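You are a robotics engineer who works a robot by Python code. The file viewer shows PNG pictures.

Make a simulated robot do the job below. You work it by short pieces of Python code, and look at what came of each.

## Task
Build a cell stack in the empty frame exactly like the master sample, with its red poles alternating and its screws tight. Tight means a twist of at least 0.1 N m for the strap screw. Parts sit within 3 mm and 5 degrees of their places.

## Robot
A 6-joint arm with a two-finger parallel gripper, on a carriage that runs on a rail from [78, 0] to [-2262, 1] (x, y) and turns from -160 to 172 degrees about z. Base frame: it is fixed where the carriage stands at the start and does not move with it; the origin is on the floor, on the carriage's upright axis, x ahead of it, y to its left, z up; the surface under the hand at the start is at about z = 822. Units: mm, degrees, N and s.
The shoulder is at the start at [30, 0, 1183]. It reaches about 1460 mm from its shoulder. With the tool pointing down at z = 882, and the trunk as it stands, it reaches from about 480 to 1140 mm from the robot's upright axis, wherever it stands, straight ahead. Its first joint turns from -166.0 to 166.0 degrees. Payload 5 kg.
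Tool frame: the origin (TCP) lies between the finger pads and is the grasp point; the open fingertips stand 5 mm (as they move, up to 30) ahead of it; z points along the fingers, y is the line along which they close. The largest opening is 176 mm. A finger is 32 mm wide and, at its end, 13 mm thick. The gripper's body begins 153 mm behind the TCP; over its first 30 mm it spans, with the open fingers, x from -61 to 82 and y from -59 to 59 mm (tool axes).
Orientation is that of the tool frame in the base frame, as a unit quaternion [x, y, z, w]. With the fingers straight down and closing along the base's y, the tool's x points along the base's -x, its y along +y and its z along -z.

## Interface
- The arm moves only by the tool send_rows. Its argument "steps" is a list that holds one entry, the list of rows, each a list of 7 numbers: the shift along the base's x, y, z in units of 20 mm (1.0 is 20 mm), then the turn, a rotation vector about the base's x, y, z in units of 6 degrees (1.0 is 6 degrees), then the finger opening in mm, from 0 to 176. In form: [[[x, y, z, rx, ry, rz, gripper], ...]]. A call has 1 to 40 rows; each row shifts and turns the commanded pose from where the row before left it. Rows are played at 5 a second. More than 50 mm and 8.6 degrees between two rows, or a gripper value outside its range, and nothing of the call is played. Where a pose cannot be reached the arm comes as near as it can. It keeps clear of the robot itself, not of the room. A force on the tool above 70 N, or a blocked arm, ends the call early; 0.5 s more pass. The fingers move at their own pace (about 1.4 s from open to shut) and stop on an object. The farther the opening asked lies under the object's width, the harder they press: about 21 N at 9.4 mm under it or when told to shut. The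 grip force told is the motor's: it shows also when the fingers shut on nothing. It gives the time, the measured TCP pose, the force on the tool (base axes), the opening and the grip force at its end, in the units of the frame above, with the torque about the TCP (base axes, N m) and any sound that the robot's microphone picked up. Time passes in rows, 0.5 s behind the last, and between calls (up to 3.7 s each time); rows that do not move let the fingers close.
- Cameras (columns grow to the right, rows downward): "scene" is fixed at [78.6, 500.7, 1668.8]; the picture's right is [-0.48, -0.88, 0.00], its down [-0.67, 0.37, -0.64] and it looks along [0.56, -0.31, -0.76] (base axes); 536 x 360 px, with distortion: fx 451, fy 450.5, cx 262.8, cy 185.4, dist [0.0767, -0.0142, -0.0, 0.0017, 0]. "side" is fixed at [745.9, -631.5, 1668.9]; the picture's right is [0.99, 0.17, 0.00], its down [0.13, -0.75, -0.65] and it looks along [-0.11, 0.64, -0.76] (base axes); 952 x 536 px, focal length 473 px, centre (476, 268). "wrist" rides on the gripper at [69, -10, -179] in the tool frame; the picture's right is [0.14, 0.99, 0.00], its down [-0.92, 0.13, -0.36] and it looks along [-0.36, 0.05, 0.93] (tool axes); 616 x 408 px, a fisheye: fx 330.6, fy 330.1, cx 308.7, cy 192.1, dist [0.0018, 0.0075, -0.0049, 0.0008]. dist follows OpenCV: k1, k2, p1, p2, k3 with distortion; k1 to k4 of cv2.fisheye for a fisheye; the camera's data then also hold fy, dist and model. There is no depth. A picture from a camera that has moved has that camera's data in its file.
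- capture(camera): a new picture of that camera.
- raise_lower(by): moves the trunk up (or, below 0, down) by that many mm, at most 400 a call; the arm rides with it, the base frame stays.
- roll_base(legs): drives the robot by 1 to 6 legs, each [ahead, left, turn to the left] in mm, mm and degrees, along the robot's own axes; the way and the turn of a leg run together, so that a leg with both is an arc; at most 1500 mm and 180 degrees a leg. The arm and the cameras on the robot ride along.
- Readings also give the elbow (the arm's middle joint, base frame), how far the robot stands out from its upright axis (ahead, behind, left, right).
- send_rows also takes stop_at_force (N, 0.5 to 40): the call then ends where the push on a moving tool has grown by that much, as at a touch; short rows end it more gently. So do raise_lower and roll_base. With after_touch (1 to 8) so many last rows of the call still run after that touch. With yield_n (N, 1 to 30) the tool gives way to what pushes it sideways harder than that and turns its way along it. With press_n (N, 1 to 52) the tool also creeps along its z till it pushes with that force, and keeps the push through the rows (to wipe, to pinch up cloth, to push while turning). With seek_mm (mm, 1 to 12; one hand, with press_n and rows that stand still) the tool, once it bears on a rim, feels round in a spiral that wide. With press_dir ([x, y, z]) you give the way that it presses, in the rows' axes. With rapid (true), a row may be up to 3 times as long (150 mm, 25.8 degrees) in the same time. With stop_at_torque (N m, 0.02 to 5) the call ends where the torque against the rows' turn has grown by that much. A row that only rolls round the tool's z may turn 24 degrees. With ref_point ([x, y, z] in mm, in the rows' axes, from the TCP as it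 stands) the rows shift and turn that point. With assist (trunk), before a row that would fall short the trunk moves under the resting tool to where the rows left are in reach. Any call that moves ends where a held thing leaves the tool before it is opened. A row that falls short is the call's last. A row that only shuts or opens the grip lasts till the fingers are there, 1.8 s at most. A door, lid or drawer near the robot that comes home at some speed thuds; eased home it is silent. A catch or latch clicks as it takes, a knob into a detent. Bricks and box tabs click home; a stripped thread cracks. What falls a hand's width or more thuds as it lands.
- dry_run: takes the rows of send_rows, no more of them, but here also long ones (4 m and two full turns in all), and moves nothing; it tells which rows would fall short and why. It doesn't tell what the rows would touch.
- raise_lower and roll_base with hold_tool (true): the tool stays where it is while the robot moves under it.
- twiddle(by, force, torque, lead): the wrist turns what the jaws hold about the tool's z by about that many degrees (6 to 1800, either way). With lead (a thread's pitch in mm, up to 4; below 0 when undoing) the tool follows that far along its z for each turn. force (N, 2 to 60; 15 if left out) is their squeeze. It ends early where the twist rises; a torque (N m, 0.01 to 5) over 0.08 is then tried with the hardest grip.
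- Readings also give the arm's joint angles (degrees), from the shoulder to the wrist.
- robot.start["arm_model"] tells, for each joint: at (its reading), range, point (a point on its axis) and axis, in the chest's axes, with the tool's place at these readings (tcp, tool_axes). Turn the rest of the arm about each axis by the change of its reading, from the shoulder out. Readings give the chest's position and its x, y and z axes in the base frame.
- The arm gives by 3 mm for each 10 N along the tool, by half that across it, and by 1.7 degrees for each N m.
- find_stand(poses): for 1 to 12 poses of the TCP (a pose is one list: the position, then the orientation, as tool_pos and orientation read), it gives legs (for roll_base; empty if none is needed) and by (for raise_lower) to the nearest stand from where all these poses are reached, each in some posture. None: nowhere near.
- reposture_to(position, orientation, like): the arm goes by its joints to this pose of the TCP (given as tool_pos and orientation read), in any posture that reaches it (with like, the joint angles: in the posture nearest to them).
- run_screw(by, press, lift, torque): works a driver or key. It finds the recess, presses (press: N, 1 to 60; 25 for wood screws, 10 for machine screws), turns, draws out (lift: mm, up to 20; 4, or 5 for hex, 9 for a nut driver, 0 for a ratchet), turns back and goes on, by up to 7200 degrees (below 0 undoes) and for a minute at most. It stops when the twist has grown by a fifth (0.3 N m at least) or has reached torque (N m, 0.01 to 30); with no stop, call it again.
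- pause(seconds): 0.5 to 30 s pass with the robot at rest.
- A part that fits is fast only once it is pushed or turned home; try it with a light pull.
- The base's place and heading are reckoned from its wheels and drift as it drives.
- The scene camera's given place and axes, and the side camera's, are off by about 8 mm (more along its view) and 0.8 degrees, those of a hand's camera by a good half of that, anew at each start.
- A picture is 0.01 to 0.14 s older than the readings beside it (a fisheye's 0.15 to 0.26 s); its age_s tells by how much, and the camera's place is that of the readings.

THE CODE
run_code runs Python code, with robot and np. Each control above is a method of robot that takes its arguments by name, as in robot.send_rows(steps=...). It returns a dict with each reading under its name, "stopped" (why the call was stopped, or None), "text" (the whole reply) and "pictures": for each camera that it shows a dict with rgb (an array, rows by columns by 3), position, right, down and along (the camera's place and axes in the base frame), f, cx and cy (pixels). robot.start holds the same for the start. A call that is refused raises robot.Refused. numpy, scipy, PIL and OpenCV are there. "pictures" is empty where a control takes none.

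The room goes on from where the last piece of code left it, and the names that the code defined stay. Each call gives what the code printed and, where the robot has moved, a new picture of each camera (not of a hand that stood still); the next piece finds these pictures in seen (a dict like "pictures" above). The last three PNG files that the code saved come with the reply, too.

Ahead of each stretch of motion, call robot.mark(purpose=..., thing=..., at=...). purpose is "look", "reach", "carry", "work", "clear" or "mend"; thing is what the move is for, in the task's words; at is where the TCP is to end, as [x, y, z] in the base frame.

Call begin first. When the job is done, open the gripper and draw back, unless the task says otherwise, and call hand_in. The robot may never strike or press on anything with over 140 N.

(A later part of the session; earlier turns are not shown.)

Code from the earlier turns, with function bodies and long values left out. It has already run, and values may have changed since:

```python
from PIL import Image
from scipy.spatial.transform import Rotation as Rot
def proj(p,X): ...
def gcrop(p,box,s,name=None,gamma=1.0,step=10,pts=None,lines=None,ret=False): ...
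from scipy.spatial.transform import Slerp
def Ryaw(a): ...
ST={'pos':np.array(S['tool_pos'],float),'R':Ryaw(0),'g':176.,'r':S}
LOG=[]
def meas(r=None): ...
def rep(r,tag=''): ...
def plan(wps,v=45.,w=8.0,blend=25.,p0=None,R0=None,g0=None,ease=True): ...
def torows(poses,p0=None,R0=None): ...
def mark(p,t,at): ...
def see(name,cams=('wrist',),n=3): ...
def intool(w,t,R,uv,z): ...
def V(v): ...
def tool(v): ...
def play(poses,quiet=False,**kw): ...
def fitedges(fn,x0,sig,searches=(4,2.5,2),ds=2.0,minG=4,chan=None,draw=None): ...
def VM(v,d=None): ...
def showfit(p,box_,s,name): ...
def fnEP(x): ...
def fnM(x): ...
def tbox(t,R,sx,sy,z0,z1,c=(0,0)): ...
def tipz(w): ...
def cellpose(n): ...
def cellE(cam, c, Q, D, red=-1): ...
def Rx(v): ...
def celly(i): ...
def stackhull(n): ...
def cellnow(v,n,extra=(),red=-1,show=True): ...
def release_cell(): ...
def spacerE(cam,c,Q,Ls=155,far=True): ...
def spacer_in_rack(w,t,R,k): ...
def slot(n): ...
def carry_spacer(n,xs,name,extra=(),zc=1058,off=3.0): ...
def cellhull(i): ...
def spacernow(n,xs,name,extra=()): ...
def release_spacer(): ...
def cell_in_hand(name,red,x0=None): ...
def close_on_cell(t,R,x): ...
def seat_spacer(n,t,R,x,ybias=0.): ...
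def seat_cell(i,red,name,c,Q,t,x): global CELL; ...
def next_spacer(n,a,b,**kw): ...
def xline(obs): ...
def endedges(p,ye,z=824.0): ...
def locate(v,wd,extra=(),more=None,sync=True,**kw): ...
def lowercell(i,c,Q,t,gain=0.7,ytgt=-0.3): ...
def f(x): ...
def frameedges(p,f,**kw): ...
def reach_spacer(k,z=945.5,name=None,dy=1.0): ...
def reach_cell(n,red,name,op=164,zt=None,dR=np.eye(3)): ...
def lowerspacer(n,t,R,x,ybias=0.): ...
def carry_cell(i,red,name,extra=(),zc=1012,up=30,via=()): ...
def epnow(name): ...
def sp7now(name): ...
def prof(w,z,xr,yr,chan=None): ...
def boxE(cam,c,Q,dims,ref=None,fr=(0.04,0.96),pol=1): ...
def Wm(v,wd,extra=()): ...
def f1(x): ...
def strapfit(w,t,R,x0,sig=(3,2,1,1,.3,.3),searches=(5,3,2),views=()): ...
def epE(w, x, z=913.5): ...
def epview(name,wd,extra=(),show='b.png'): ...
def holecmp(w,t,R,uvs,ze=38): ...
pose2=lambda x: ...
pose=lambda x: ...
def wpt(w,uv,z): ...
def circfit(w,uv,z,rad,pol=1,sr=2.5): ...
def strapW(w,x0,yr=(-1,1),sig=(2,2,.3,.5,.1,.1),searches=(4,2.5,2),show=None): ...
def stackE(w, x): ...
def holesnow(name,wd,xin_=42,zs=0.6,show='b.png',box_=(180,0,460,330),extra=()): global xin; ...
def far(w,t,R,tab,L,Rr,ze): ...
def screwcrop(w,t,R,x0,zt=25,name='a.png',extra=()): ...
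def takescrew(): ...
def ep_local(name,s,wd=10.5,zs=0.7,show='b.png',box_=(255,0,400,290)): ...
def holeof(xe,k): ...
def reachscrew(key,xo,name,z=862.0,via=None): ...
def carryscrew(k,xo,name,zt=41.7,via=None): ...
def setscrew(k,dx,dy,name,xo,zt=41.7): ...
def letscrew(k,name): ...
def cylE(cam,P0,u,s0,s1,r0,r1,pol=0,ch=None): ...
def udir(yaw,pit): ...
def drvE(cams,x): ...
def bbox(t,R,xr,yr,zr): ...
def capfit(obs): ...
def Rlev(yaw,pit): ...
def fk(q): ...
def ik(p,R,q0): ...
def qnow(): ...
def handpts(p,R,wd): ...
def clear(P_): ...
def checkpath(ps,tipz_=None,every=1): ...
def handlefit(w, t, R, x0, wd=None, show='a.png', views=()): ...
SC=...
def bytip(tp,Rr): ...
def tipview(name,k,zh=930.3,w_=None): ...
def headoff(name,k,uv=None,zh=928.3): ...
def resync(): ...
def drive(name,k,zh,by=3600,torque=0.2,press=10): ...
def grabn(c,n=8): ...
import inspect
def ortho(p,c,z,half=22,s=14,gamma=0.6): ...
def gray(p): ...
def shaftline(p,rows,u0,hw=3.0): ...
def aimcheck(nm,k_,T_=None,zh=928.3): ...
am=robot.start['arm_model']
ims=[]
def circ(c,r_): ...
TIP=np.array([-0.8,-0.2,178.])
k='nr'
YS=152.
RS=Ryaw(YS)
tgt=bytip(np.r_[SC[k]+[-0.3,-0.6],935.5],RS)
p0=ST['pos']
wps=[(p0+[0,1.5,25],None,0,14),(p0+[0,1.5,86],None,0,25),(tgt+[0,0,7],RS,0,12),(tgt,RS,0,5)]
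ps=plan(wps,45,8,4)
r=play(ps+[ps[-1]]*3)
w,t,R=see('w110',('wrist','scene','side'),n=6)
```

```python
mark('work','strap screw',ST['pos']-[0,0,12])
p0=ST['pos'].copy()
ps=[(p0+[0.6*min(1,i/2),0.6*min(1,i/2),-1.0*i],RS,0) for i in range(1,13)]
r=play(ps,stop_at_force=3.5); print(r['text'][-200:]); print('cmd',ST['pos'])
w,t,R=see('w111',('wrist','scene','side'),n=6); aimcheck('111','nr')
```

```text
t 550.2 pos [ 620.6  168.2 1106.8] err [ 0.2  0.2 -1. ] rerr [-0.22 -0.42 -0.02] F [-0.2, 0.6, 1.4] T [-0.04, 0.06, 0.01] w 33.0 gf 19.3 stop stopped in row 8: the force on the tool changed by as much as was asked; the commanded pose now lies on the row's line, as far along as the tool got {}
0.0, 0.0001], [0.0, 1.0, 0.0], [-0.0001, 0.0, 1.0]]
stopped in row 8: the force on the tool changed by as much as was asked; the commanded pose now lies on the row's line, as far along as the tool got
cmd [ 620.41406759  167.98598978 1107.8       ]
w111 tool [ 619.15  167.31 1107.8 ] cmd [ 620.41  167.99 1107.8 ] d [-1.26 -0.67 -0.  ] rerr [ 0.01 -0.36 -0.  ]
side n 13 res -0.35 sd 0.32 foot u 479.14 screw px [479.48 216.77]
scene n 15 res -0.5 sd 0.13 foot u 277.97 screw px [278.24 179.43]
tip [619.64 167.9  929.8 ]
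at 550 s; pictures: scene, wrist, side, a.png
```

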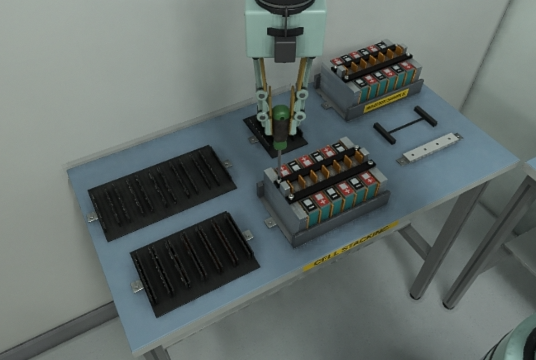

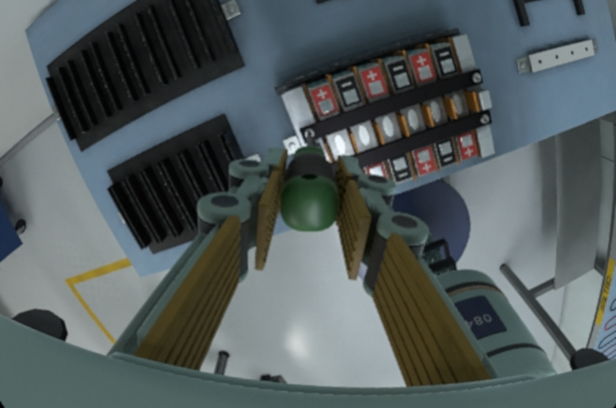

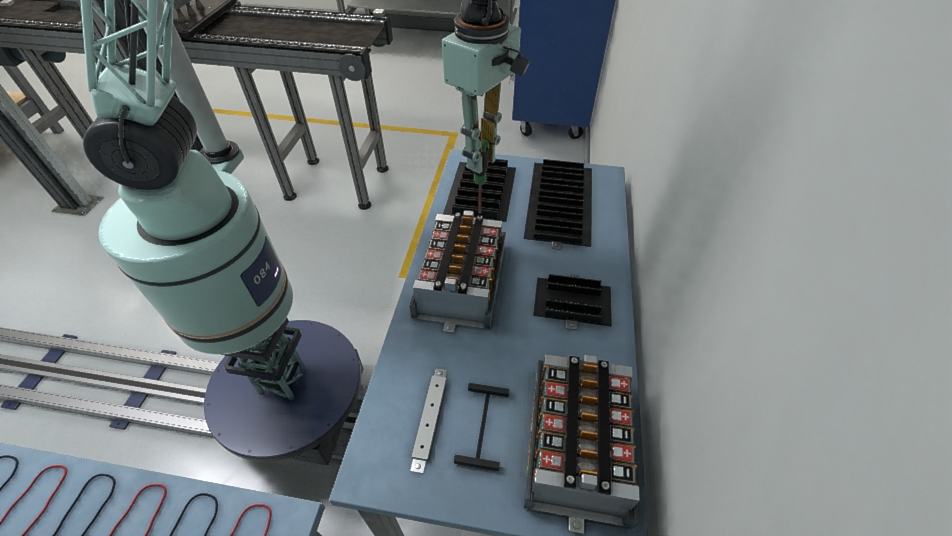

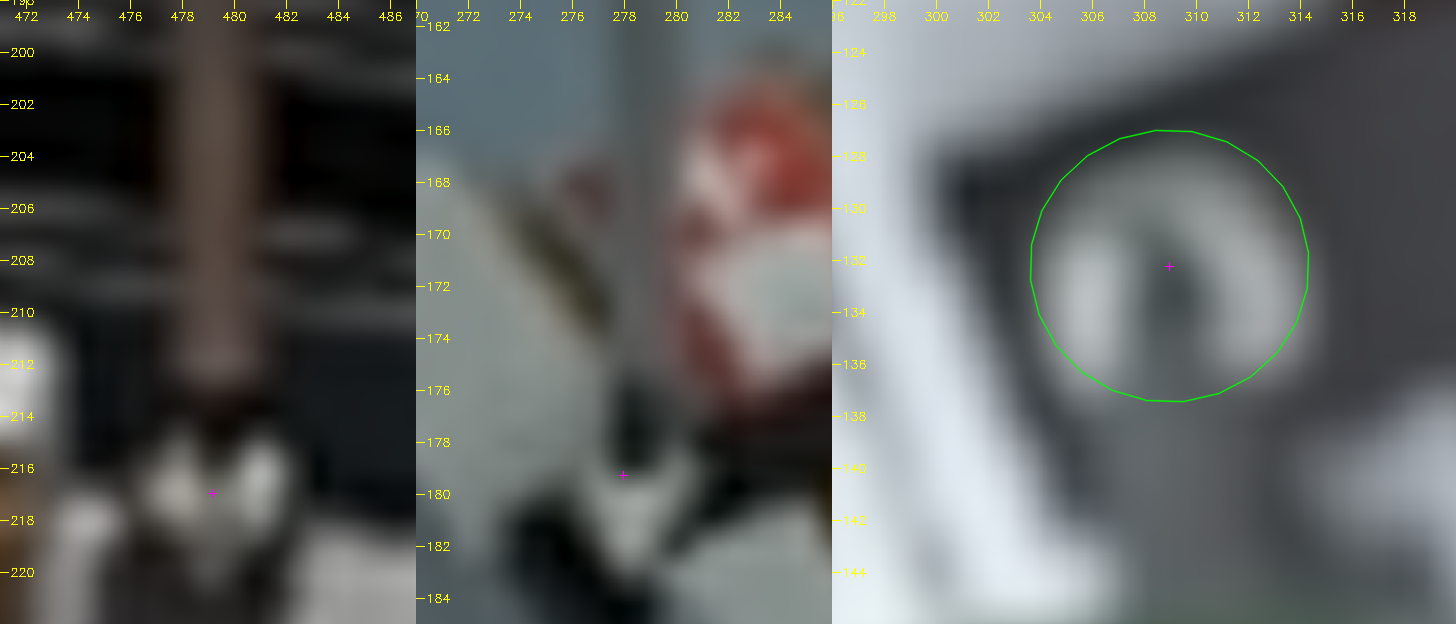

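```python
def yawof(R): return np.degrees(np.arctan2(-R[1,0],-R[0,0]))
def stroke(deg,step=24.,press=9.,tq=0.2,pre=0,post=0):
    y0=yawof(ST['R']); tp=ST['pos']+ST['R']@TIP; n=int(np.ceil(deg/step-1e-9))
    ps=[(ST['pos'].copy(),ST['R'],0)]*pre+[(bytip(tp,Ryaw(y0-deg*i/n)),Ryaw(y0-deg*i/n),0) for i in range(1,n+1)]
    ps+=[ps[-1]]*post
    r=robot.send_rows(steps=[torows(ps)],press_n=press,stop_at_torque=tq); ST['r']=r; LOG.append(r['text'])
    pm,Rm=meas(r); Rn=Ryaw(yawof(Rm)) if r['stopped'] else ps[-1][1]
    p=bytip(tp,Rn); p[2]=pm[2]+0.5-0.3*max(r['force'][2]+1,0); ST['pos'],ST['R']=p,Rn
    print('t',r['clock'],'pos',pm,'yaw',yawof(Rm).round(1),'j6',r['joint angles'][-1],'F',r['force'],'T',r['torque'],'lean',np.degrees(Rm[:2,2]).round(2),'stop',r['stopped'],{k:r[k] for k in r if 'sound' in k or 'heard' in k})
    return r
r=stroke(96,12,8,0.2,pre=2); print(r['text'].split('chest axes')[1].split('\n',1)[1:])
w,t,R=see('w112',('wrist','scene','side'),n=6); aimcheck('112','nr')
Image.fromarray(np.hstack([gcrop(V(n),(280,105,340,240),7,None,0.6,step=10,ret=True) for n in ('w110','w111','w112')])).save('c.png')
```

```text
t 552.8 pos [ 619.4  168.5 1104.1] yaw 55.9 j6 -39.6 F [-0.6, -0.4, 5.7] T [-0.03, 0.0, -0.04] lean [-0.09 -0.31] stop None {}
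[]
w112 tool [ 619.3   167.89 1105.21] cmd [ 619.19  167.99 1102.59] d [ 0.11 -0.1   2.62] rerr [-0.3  -0.07 -0.04]
side n 22 res 0.07 sd 0.24 foot u 479.74 screw px [479.48 216.77]
scene n 13 res -0.35 sd 0.16 foot u 278.16 screw px [278.24 179.43]
tip [620.11 167.52 927.21]
at 553 s; pictures: scene, wrist, side, a.png, c.png
```

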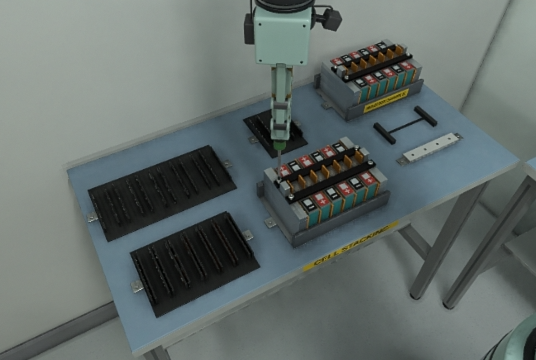

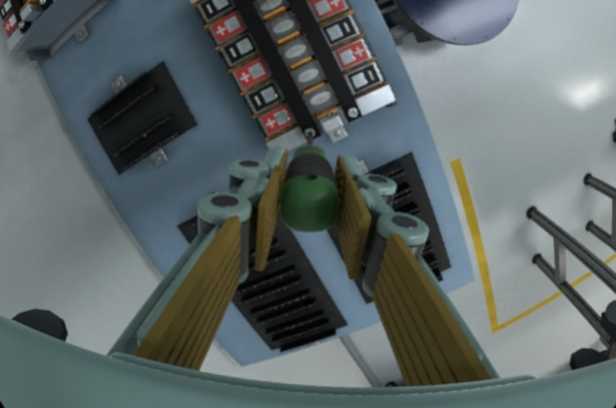

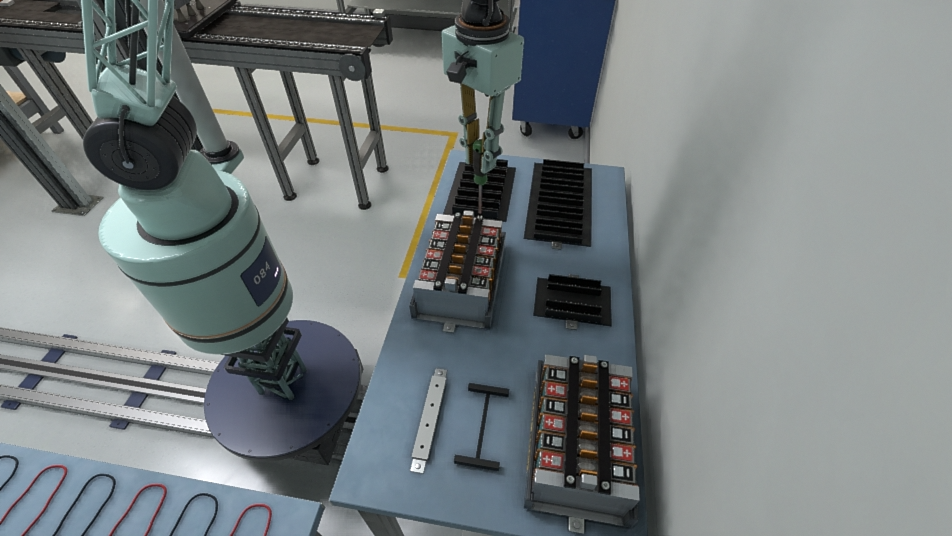

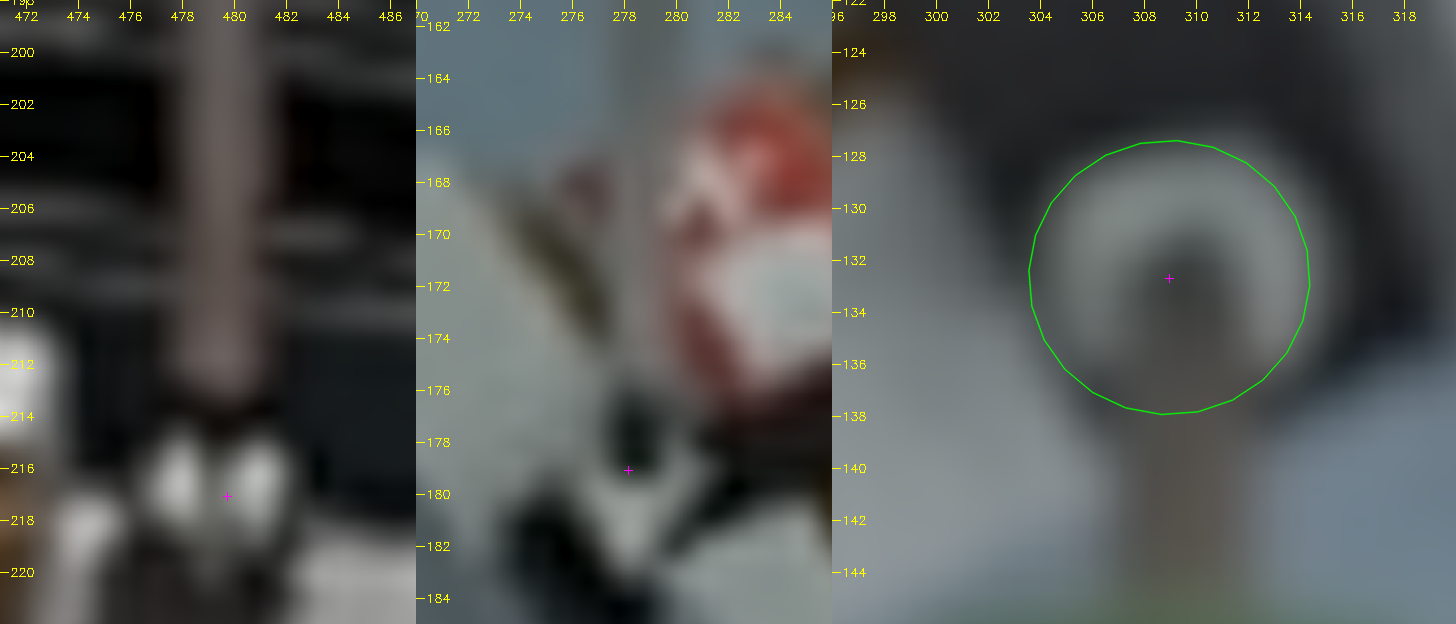

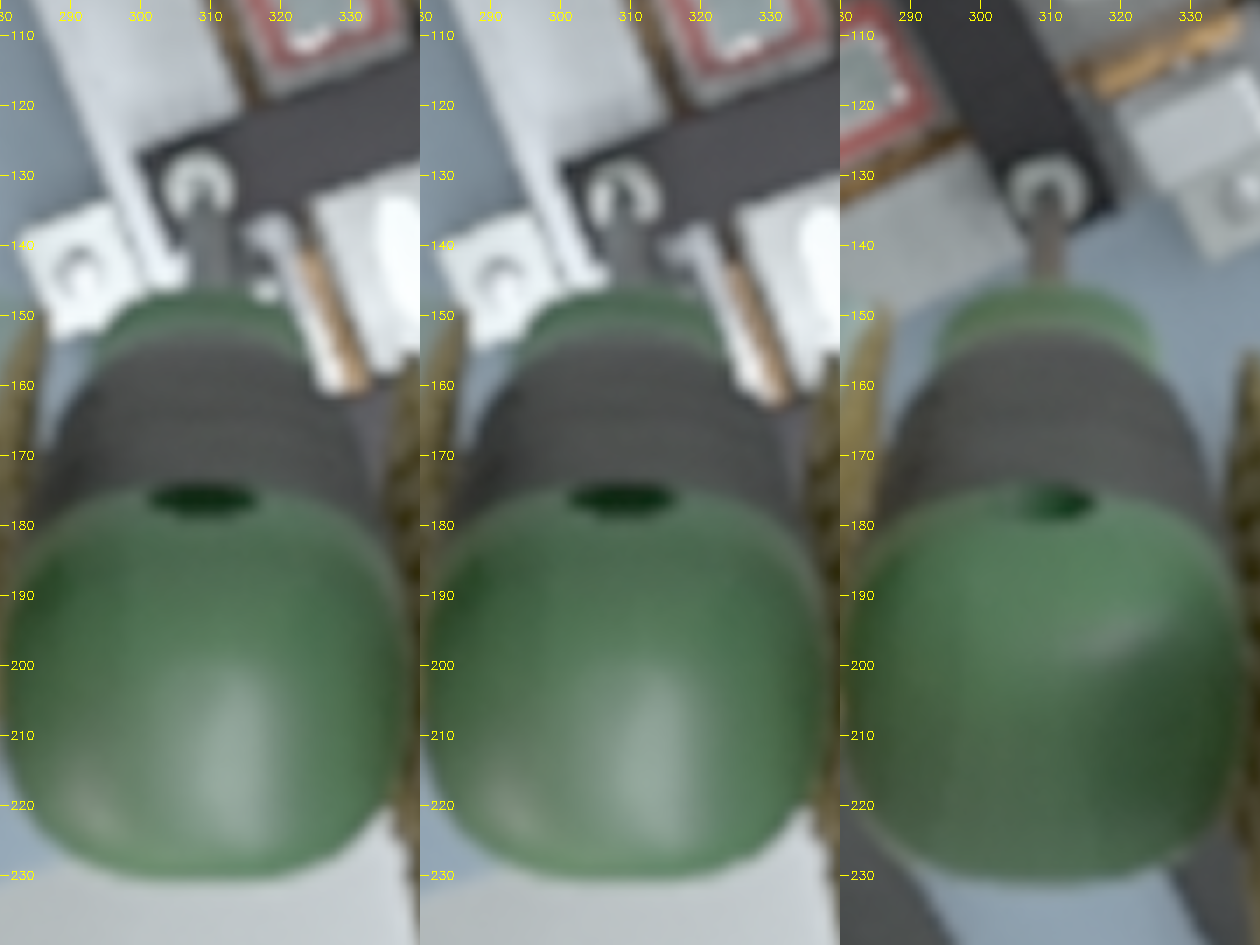

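```python
def windback(ys,xy,lift=7.5,down=0.,hold=0):
    # draw out, roll back to yaw ys about the tip, end over xy (commanded tip place); optionally sink by down
    y0=yawof(ST['R']); tp=ST['pos']+ST['R']@TIP; deg=(ys-y0)%360; n=int(np.ceil(deg/24)); ps=[]
    for f in (0.5,1.0): ps.append((bytip(tp+[0,0,lift*f],ST['R']),ST['R'],0))
    for i in range(1,n+1):
        Ri=Ryaw(y0+deg*i/n); q=np.r_[tp[:2]+(np.array(xy)-tp[:2])*i/n,tp[2]+lift]; ps.append((bytip(q,Ri),Ri,0))
    if down:
        for f in (0.35,0.7,1.0): ps.append((bytip(q-[0,0,down*f],Ri),Ri,0))
    ps+=[ps[-1]]*hold
    return play(ps)
XY=(np.array([620.41,167.99,0])+RS@TIP)[:2]; print(XY,(ST['pos']+ST['R']@TIP))
r=stroke(176,22,9,0.2); zend=r['tool_pos'][2]
r=windback(YS,XY,7.5,0,hold=2)
w,t,R=see('w113',('wrist','scene','side'),n=6); aimcheck('113','nr',zh=927.3)
Image.fromarray(np.hstack([gcrop(V(n),(280,105,340,240),7,None,0.6,step=10,ret=True) for n in ('w110','w111','w113')])).save('c.png')
```

```text
[619.79753624 168.54216677] [619.80160383 168.53815655 924.59      ]
t 556.2 pos [ 620.1  169.4 1104.3] yaw -120.0 j6 135.4 F [-1.2, -0.2, 8.0] T [0.1, 0.07, 0.03] lean [-0.17  0.3 ] stop None {}
 t 560.2 pos [ 619.4  166.6 1110.7] err [-1.  -1.4  1.1] rerr [ 0.47 -0.47 -0.02] F [0.2, 0.0, -0.1] T [0.05, -0.07, 0.01] w 33.0 gf 19.5 stop None {}
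w113 tool [ 618.44  166.39 1111.11] cmd [ 620.41  167.99 1109.6 ] d [-1.97 -1.6   1.51] rerr [ 0.39 -0.48 -0.  ]
side n 18 res -0.55 sd 0.22 foot u 478.82 screw px [479.47 217.09]
scene n 13 res -0.55 sd 0.11 foot u 277.88 screw px [278.23 179.72]
tip [619.33 168.14 933.12]
at 560 s; pictures: scene, wrist, side, a.png, c.png
```

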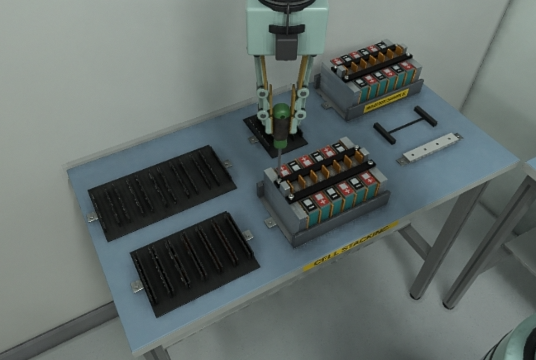

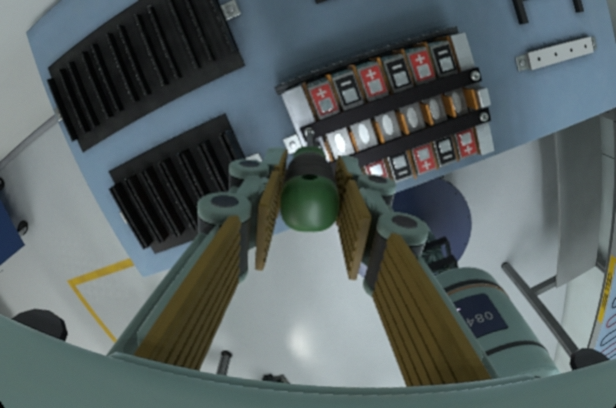

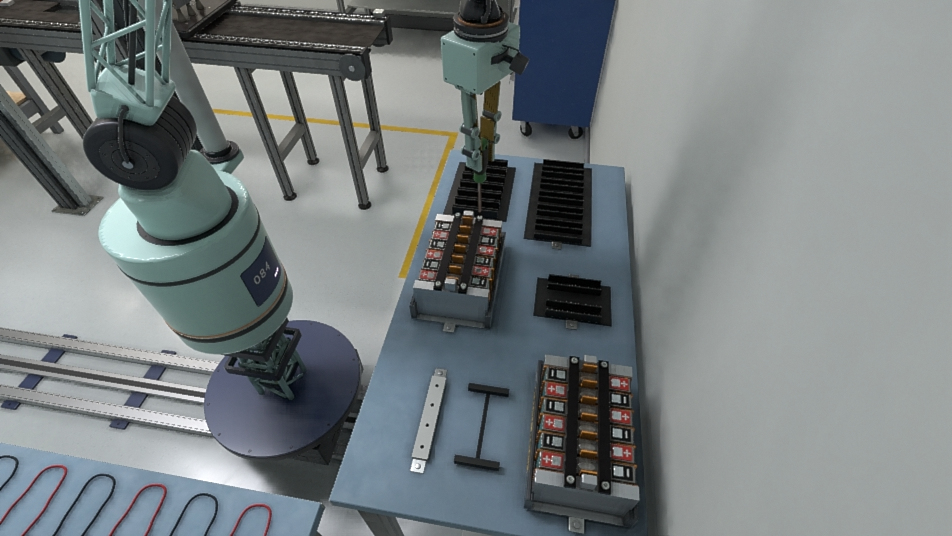

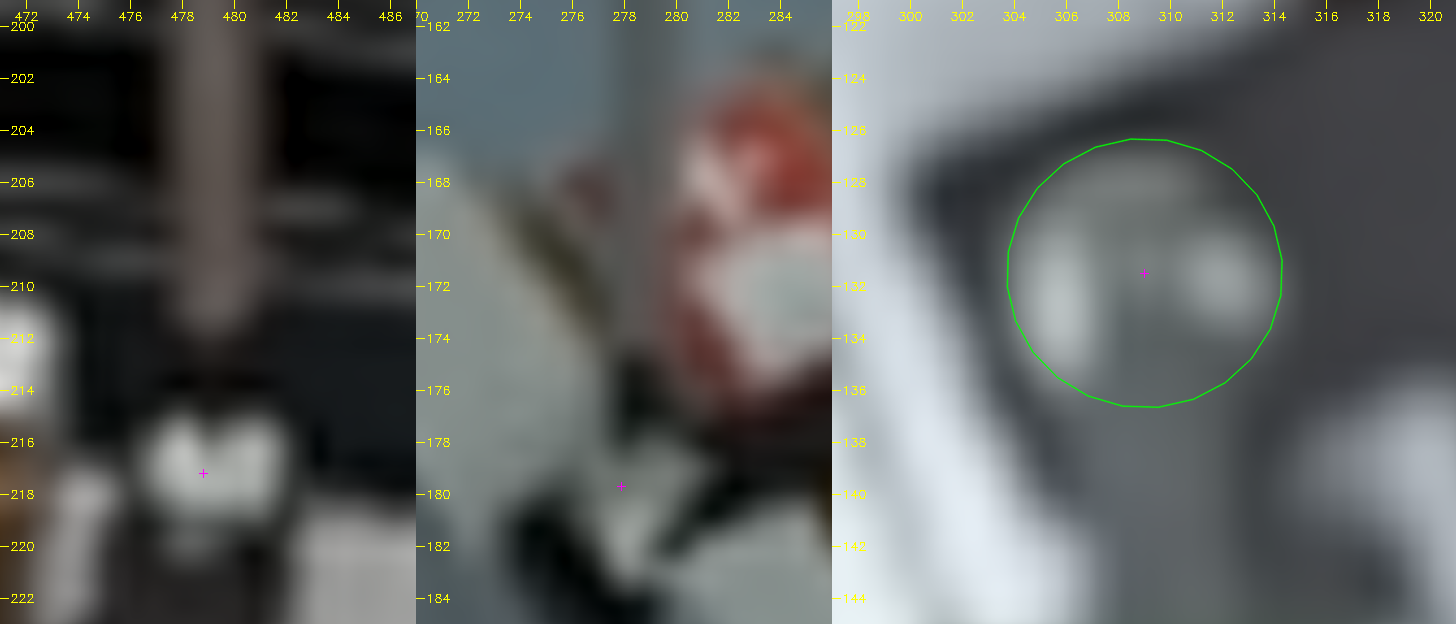

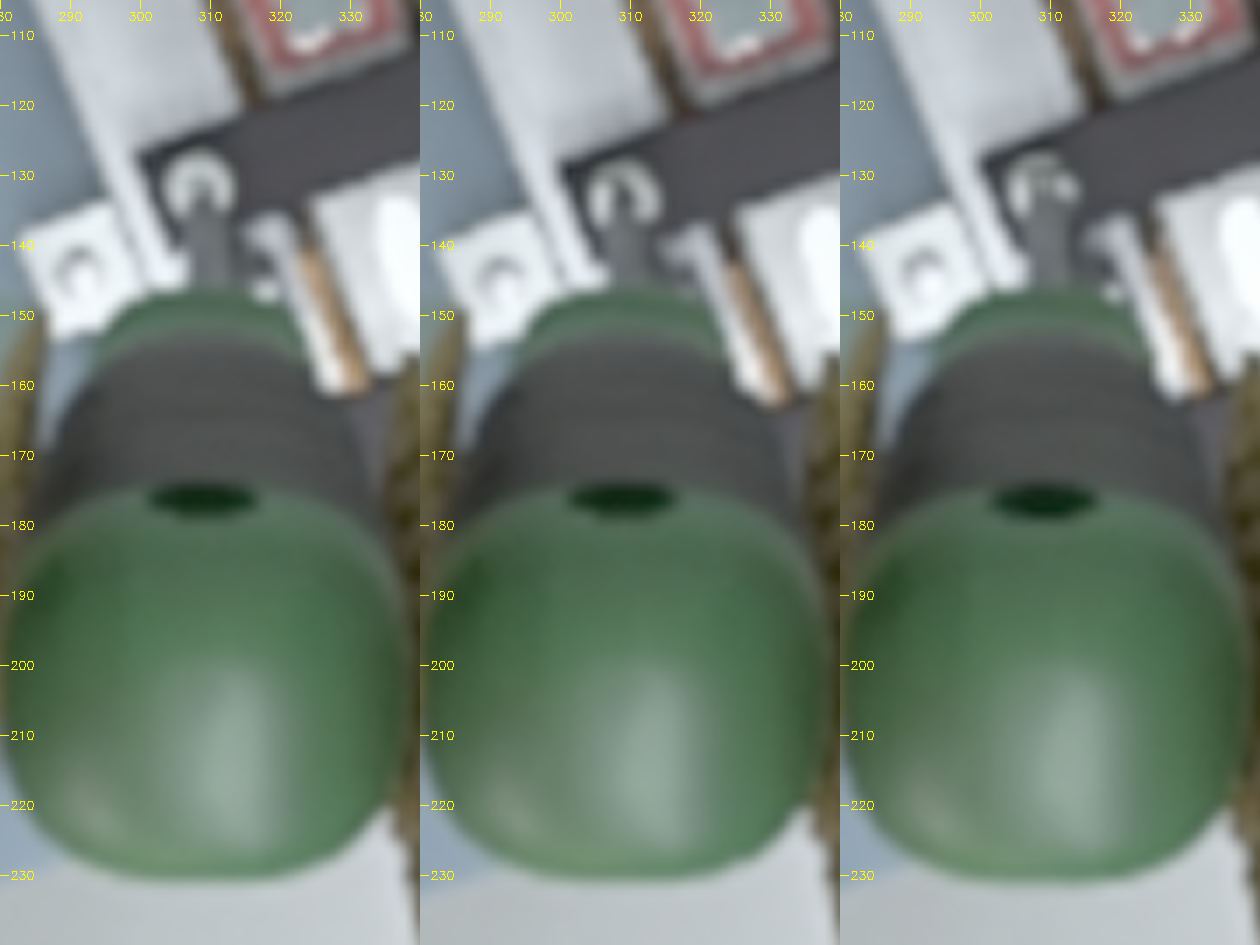

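```python
def sink(d):
    p=ST['pos'].copy(); return play([(p-[0,0,d*f],ST['R'],0) for f in (0.35,0.7,1.0)],quiet=True)
def headstrip(k_,names,zh=926,out='b.png'):
    ims=[]
    for cn in ('scene','side'):
        row=[]
        for nm in names:
            cm=V(cn+nm); q=proj(cm,np.r_[SC[k_],zh]); bx=(int(q[0])-8,int(q[1])-12,int(q[0])+8,int(q[1])+10)
            row.append(gcrop(cm,bx,18,None,0.7,ret=True,step=4))
        ims.append(np.hstack(row))
    Image.fromarray(np.vstack(ims)).save(out)
r=sink(5.5); rep(r)
names=['111','112']; idx=114
for c in range(3):
    r=stroke(272,23,9,0.2); z=r['tool_pos'][2]
    see('w%d'%idx,('wrist','scene','side'),n=3); names.append(str(idx)); idx+=1
    if r['stopped'] or not(1098.5<z<1107) or np.hypot(*r['torque'][:2])>0.35: print('halt'); break
    if c<2: r=windback(YS,XY,7.0,5.5)
headstrip('nr',names)
Image.fromarray(np.hstack([gcrop(V('w'+n),(280,105,340,240),5,None,0.6,step=10,ret=True) for n in names])).save('c.png')
```

```text
t 561.1 pos [ 620.2  166.7 1104.9] err [-0.2 -1.3  0.8] rerr [ 0.33 -0.56 -0.02] F [0.4, 1.0, 0.3] T [0.15, -0.15, 0.01] w 33.0 gf 19.0 stop None {}
t 566.0 pos [ 618.3  168.3 1103.5] yaw -119.6 j6 135.1 F [0.4, 0.2, 7.5] T [0.04, 0.09, 0.0] lean [-0.53  0.22] stop None {}
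w114 tool [ 619.91  167.45 1105.29] cmd [ 620.37  169.13 1101.45] d [-0.47 -1.69  3.84] rerr [0.32 0.55 0.35]
 t 570.6 pos [ 619.5  167.8 1103.9] err [-0.9 -0.2  1. ] rerr [-0.03 -0.58 -0.13] F [-0.1, 0.4, 2.6] T [-0.04, -0.12, 0.01] w 33.0 gf 19.4 stop None {}
t 575.6 pos [ 618.3  167.9 1103.5] yaw -119.8 j6 135.4 F [-0.6, 0.1, 7.7] T [0.01, 0.02, 0.0] lean [-0.02  0.26] stop None {}
w115 tool [ 619.56  168.25 1103.73] cmd [ 620.37  169.13 1101.39] d [-0.81 -0.89  2.34] rerr [0.36 0.08 0.15]
 t 580.1 pos [ 619.9  166.1 1103.6] err [-0.5 -1.9  0.7] rerr [ 0.19 -0.64 -0.13] F [0.3, 0.5, 3.7] T [0.14, -0.1, 0.02] w 33.0 gf 19.2 stop None {}
t 585.0 pos [ 618.1  168.4 1102.9] yaw -120.0 j6 135.1 F [-1.0, -0.9, 6.9] T [-0.04, 0.05, -0.03] lean [-0.07  0.36] stop None {}
w116 tool [ 619.91  167.08 1103.66] cmd [ 620.37  169.13 1101.03] d [-0.46 -2.05  2.63] rerr [ 0.46  0.17 -0.08]
at 585 s; pictures: scene, wrist, side, b.png, c.png
```

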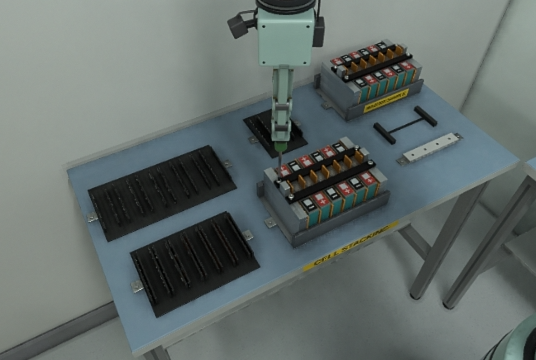

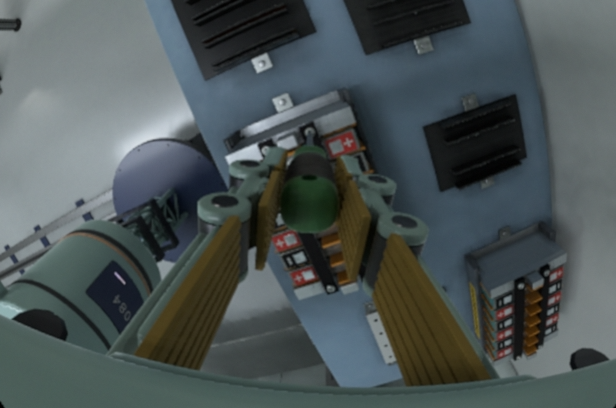

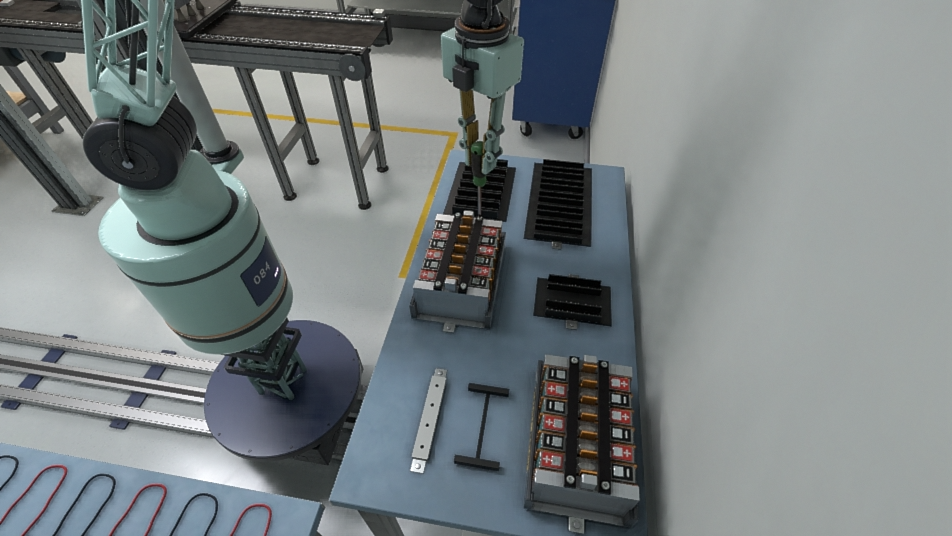

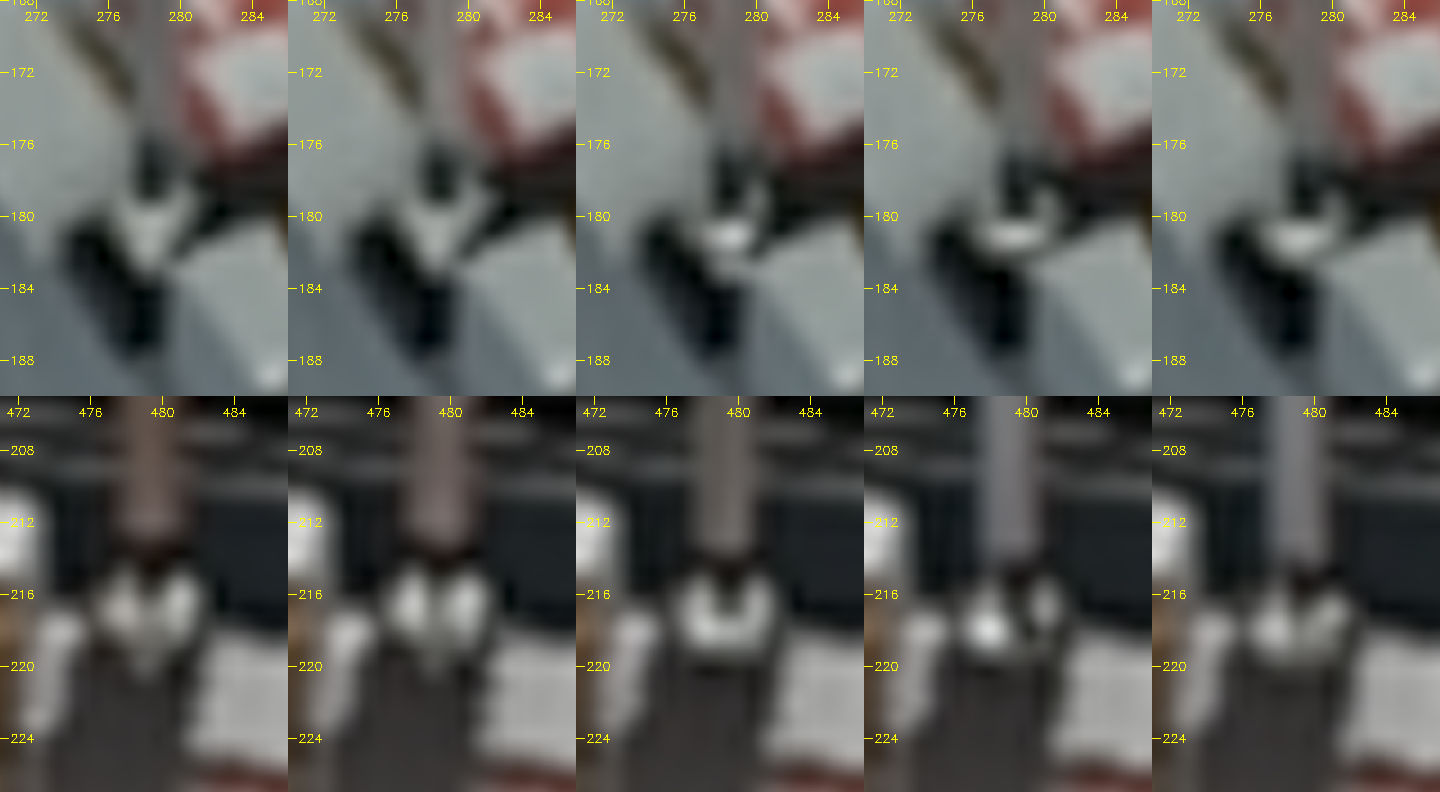

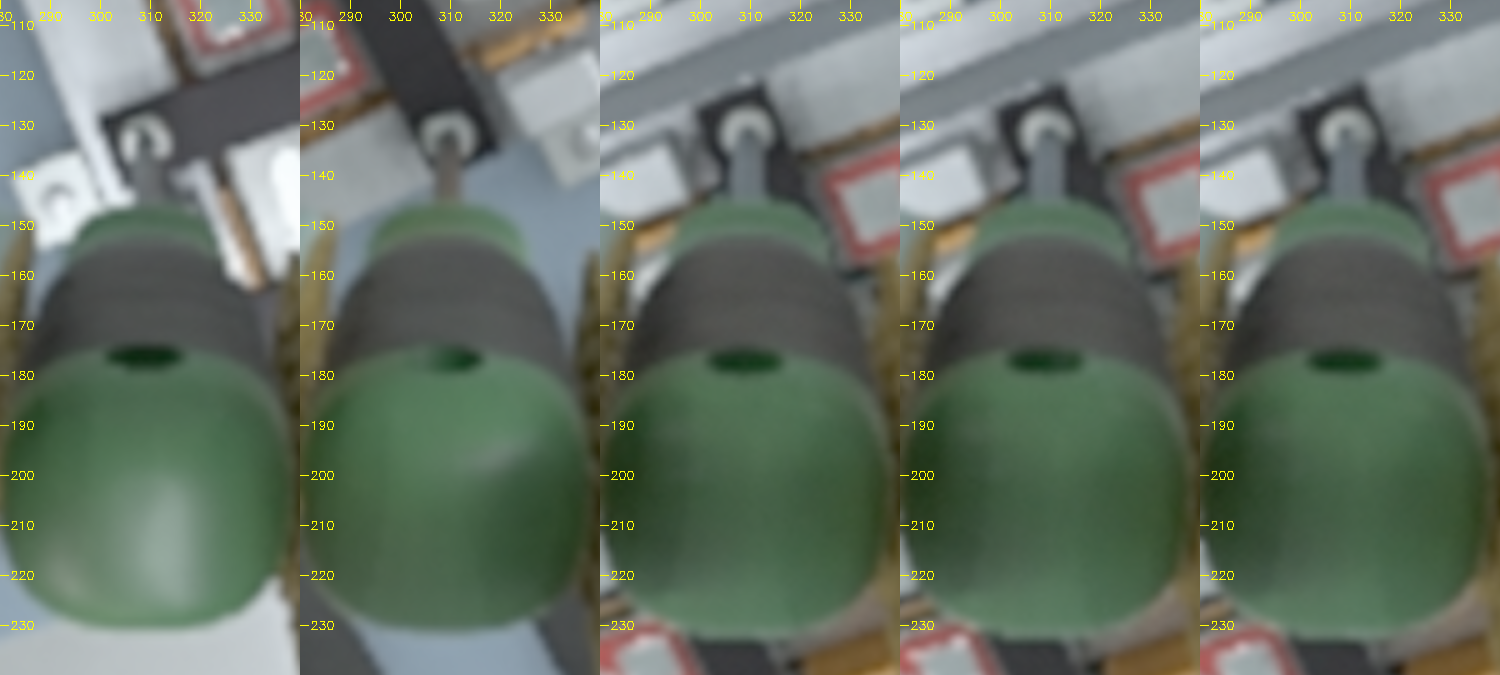

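```python
names=['116']
for c,step in enumerate((20,12,12)):
    r=windback(YS,XY,7.0,5.5)
    r=stroke(272,step,9,0.2); z=r['tool_pos'][2]
    see('w%d'%idx,('wrist','scene','side'),n=3); names.append(str(idx)); idx+=1
    if r['stopped'] or not(1098<z<1106) or np.hypot(*r['torque'][:2])>0.35: print('halt'); break
print(r['text'])
headstrip('nr',names)
Image.fromarray(np.hstack([gcrop(V('w'+n),(280,105,340,240),5,None,0.6,step=10,ret=True) for n in names])).save('c.png')
```

```text
t 589.3 pos [ 619.3  168.4 1101.9] err [-1.1  0.4 -0.6] rerr [ 0.33 -0.56 -0.24] F [0.0, 1.5, 4.9] T [0.14, -0.06, 0.0] w 33.0 gf 19.5 stop None {}
t 594.3 pos [ 619.   168.6 1102.2] yaw -120.3 j6 135.7 F [-1.2, -0.2, 8.0] T [0.02, 0.07, 0.0] lean [0.08 0.31] stop None {}
w117 tool [ 619.15  167.37 1101.9 ] cmd [ 620.37  169.13 1100.  ] d [-1.22 -1.76  1.9 ] rerr [ 0.39  0.07 -0.15]
 t 598.7 pos [ 619.4  167.3 1101.3] err [-1.  -0.7 -0.2] rerr [ 0.11 -0.5  -0.13] F [0.6, 0.8, 2.6] T [0.14, -0.14, -0.01] w 33.0 gf 18.8 stop None {}
t 605.2 pos [ 619.8  168.3 1101.5] yaw -94.3 j6 109.8 F [-0.2, -0.3, 0.3] T [0.02, 0.02, 0.04] lean [-0.4  0.1] stop stopped in row 22: the torque grew by the amount asked; the commanded pose is now the measured one {}
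w118 tool [ 620.54  168.79 1101.83] cmd [ 620.06  169.32 1101.61] d [ 0.48 -0.53  0.22] rerr [0.11 0.45 0.05]
halt
clock: 605.2
tool_pos: [619.8, 168.3, 1101.5]
orientation: [0.733, 0.68, -0.002, -0.003]
force: [-0.2, -0.3, 0.3]
torque: [0.02, 0.02, 0.04]
width: 33.0
gripper_force: 18.6
joint angles: [-15.8, 21.8, 0.0, 118.9, 0.3, 39.7, 109.8]
elbow: [304.6, 74.9, 1769.3]
joints allow a turn about the tool's z of: [60.0, -280.0]
trunk travel left (down, up): [-150.0, 200.0]
robot x, y, heading: [-1.3, 0.7, -0.1]
stands out: [689.0, 2492.0, 346.0, 247.0]
chest position: [-0.3, -0.9, 1183.3]
chest axes: [[1.0, 0.0, 0.0], [0.0, 1.0, 0.0], [0.0, 0.0, 1.0]]
stopped in row 22: the torque grew by the amount asked; the commanded pose is now the measured one
at 605 s; pictures: scene, wrist, side, b.png, c.png
```

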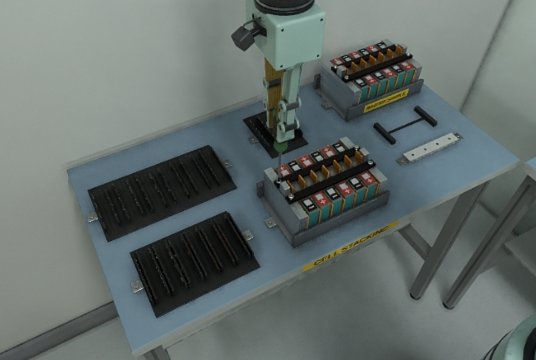

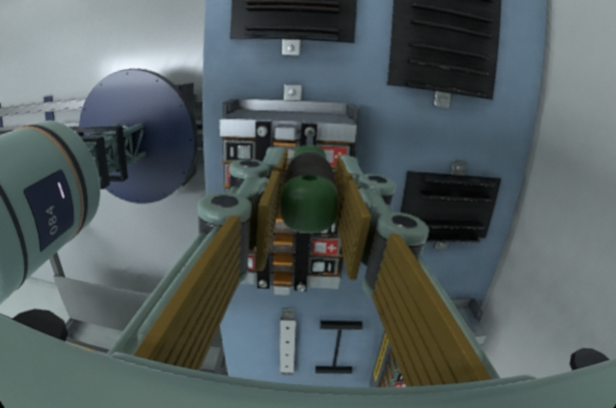

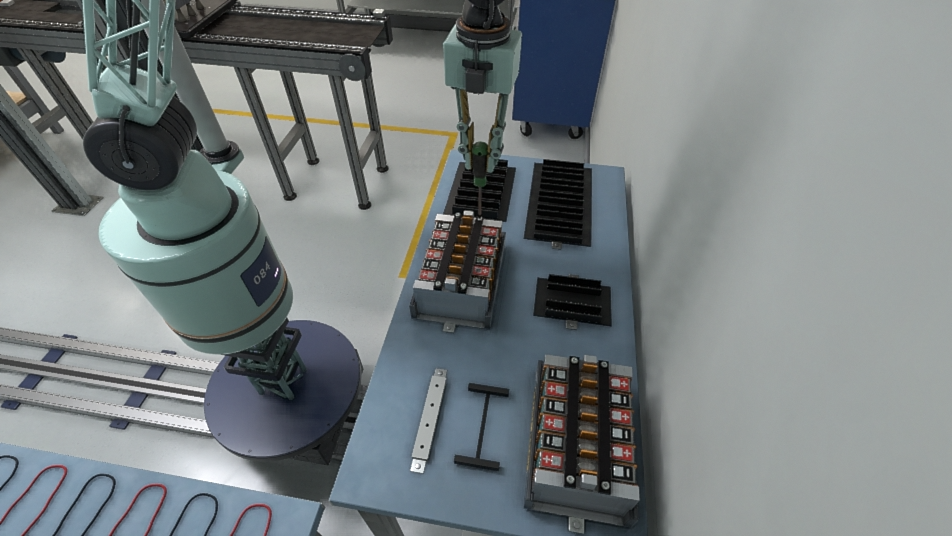

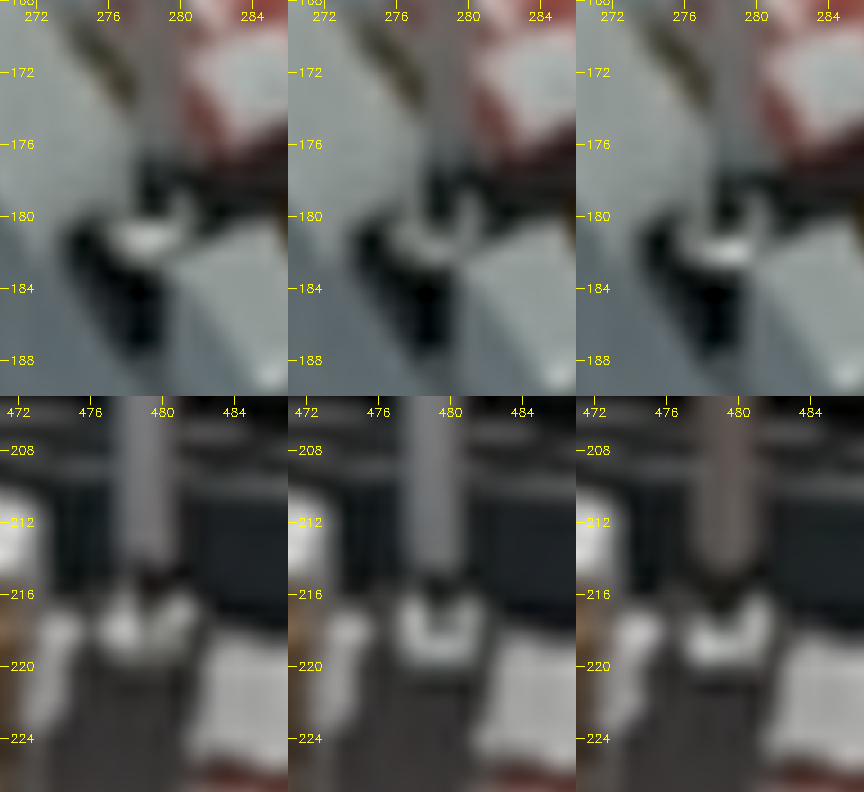

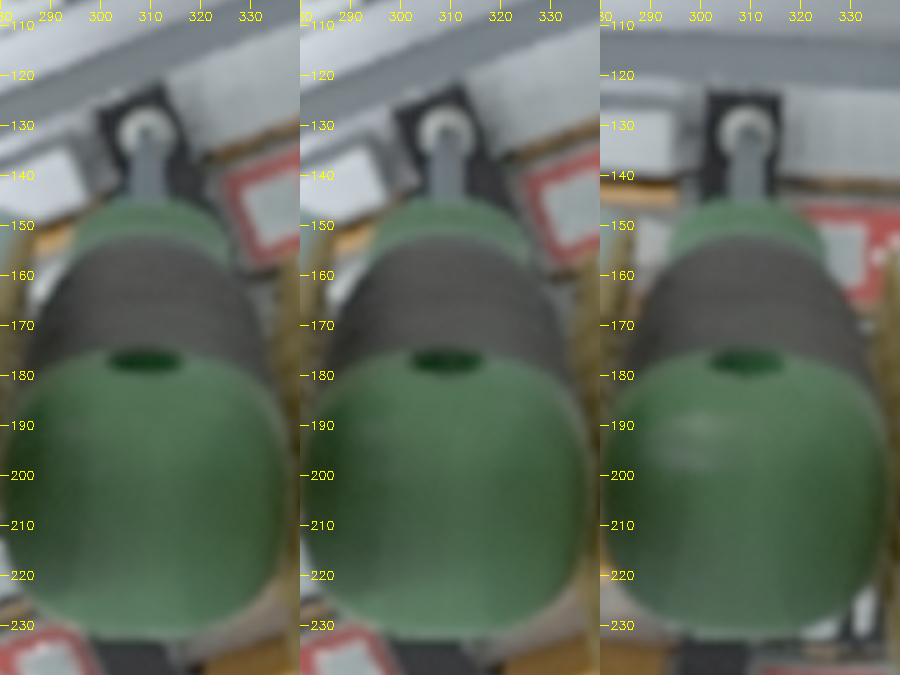

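```python
w=V('w118'); t,R=tool('w118')
print('head in tool',intool(w,t,R,[309.3,131.3],175.0))
TIP=np.array([0.0,0.1,178.])
def transit(k_,ys,zt=946.,zh=935.,dxy=(0,0)):
    resync(); y0=yawof(ST['R']); tp=ST['pos']+ST['R']@TIP; Ru=Ryaw(y0); ps=[]
    sl=Slerp([0,1],Rot.from_matrix([ST['R'],Ru]))
    for f in (0.15,0.5,0.85): Ri=sl([min(1,f/0.85)]).as_matrix()[0]; ps.append((bytip(np.r_[tp[:2],tp[2]+(zt-tp[2])*f],Ri),Ri,0))
    deg=(ys-y0)%360; e=SC[k_]+np.array(dxy); n=max(int(np.ceil(deg/23.5)),int(np.ceil(np.linalg.norm(e-tp[:2])/22)),3)
    for i in range(1,n+1):
        s=i/n; s2=s*s*(3-2*s); Ri=Ryaw(y0+deg*s); ps.append((bytip(np.r_[tp[:2]+(e-tp[:2])*s2,zt],Ri),Ri,0))
    for f in (0.45,0.85,1.0): ps.append((bytip(np.r_[e,zt+(zh-zt)*f],Ri),Ri,0))
    return ps
k='nl'; ps=transit(k,176.,dxy=(0.2,-0.2)); mark('reach','strap screw',ps[-1][0])
for p_,R_,g_ in ps: print((p_+R_@TIP).round(1),end=' ')
r=play(ps+[ps[-1]]*2); print(r['joint angles'])
w,t,R=see('w119',('wrist','scene','side'),n=6); aimcheck('119',k)
Image.fromarray(np.hstack([gcrop(V(n),(280,105,340,240),7,None,0.6,step=10,ret=True) for n in ('w110','w113','w119')])).save('c.png')
```

```text
head in tool [  1.14285837  -0.07573942 175.        ]
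[619.1 169.1 927.3] [619.1 169.1 935. ] [619.1 169.1 942.7] [618.  169.1 946. ] [615.2 169.  946. ] [611. 169. 946.] [605.7 168.9 946. ] [599.7 168.8 946. ] [593.4 168.7 946. ] [587.  168.6 946. ] [581.  168.5 946. ] [575.7 168.5 946. ] [571.5 168.4 946. ] [568.7 168.4 946. ] [567.7 168.3 946. ] [567.7 168.3 941. ] [567.7 168.3 936.6] [567.7 168.3 935. ] Traceback (most recent call last):
  File "code170", line 15, in <module>
    r=play(ps+[ps[-1]]*2); print(r['joint angles'])
  File "code20", line 5, in play
    r=robot.send_rows(steps=[torows(ch)],**kw); ST['r']=r; LOG.append(r['text'])
Refused: row 4 steps farther than a row can; nothing moved
at 605 s; pictures: scene, wrist, side
```

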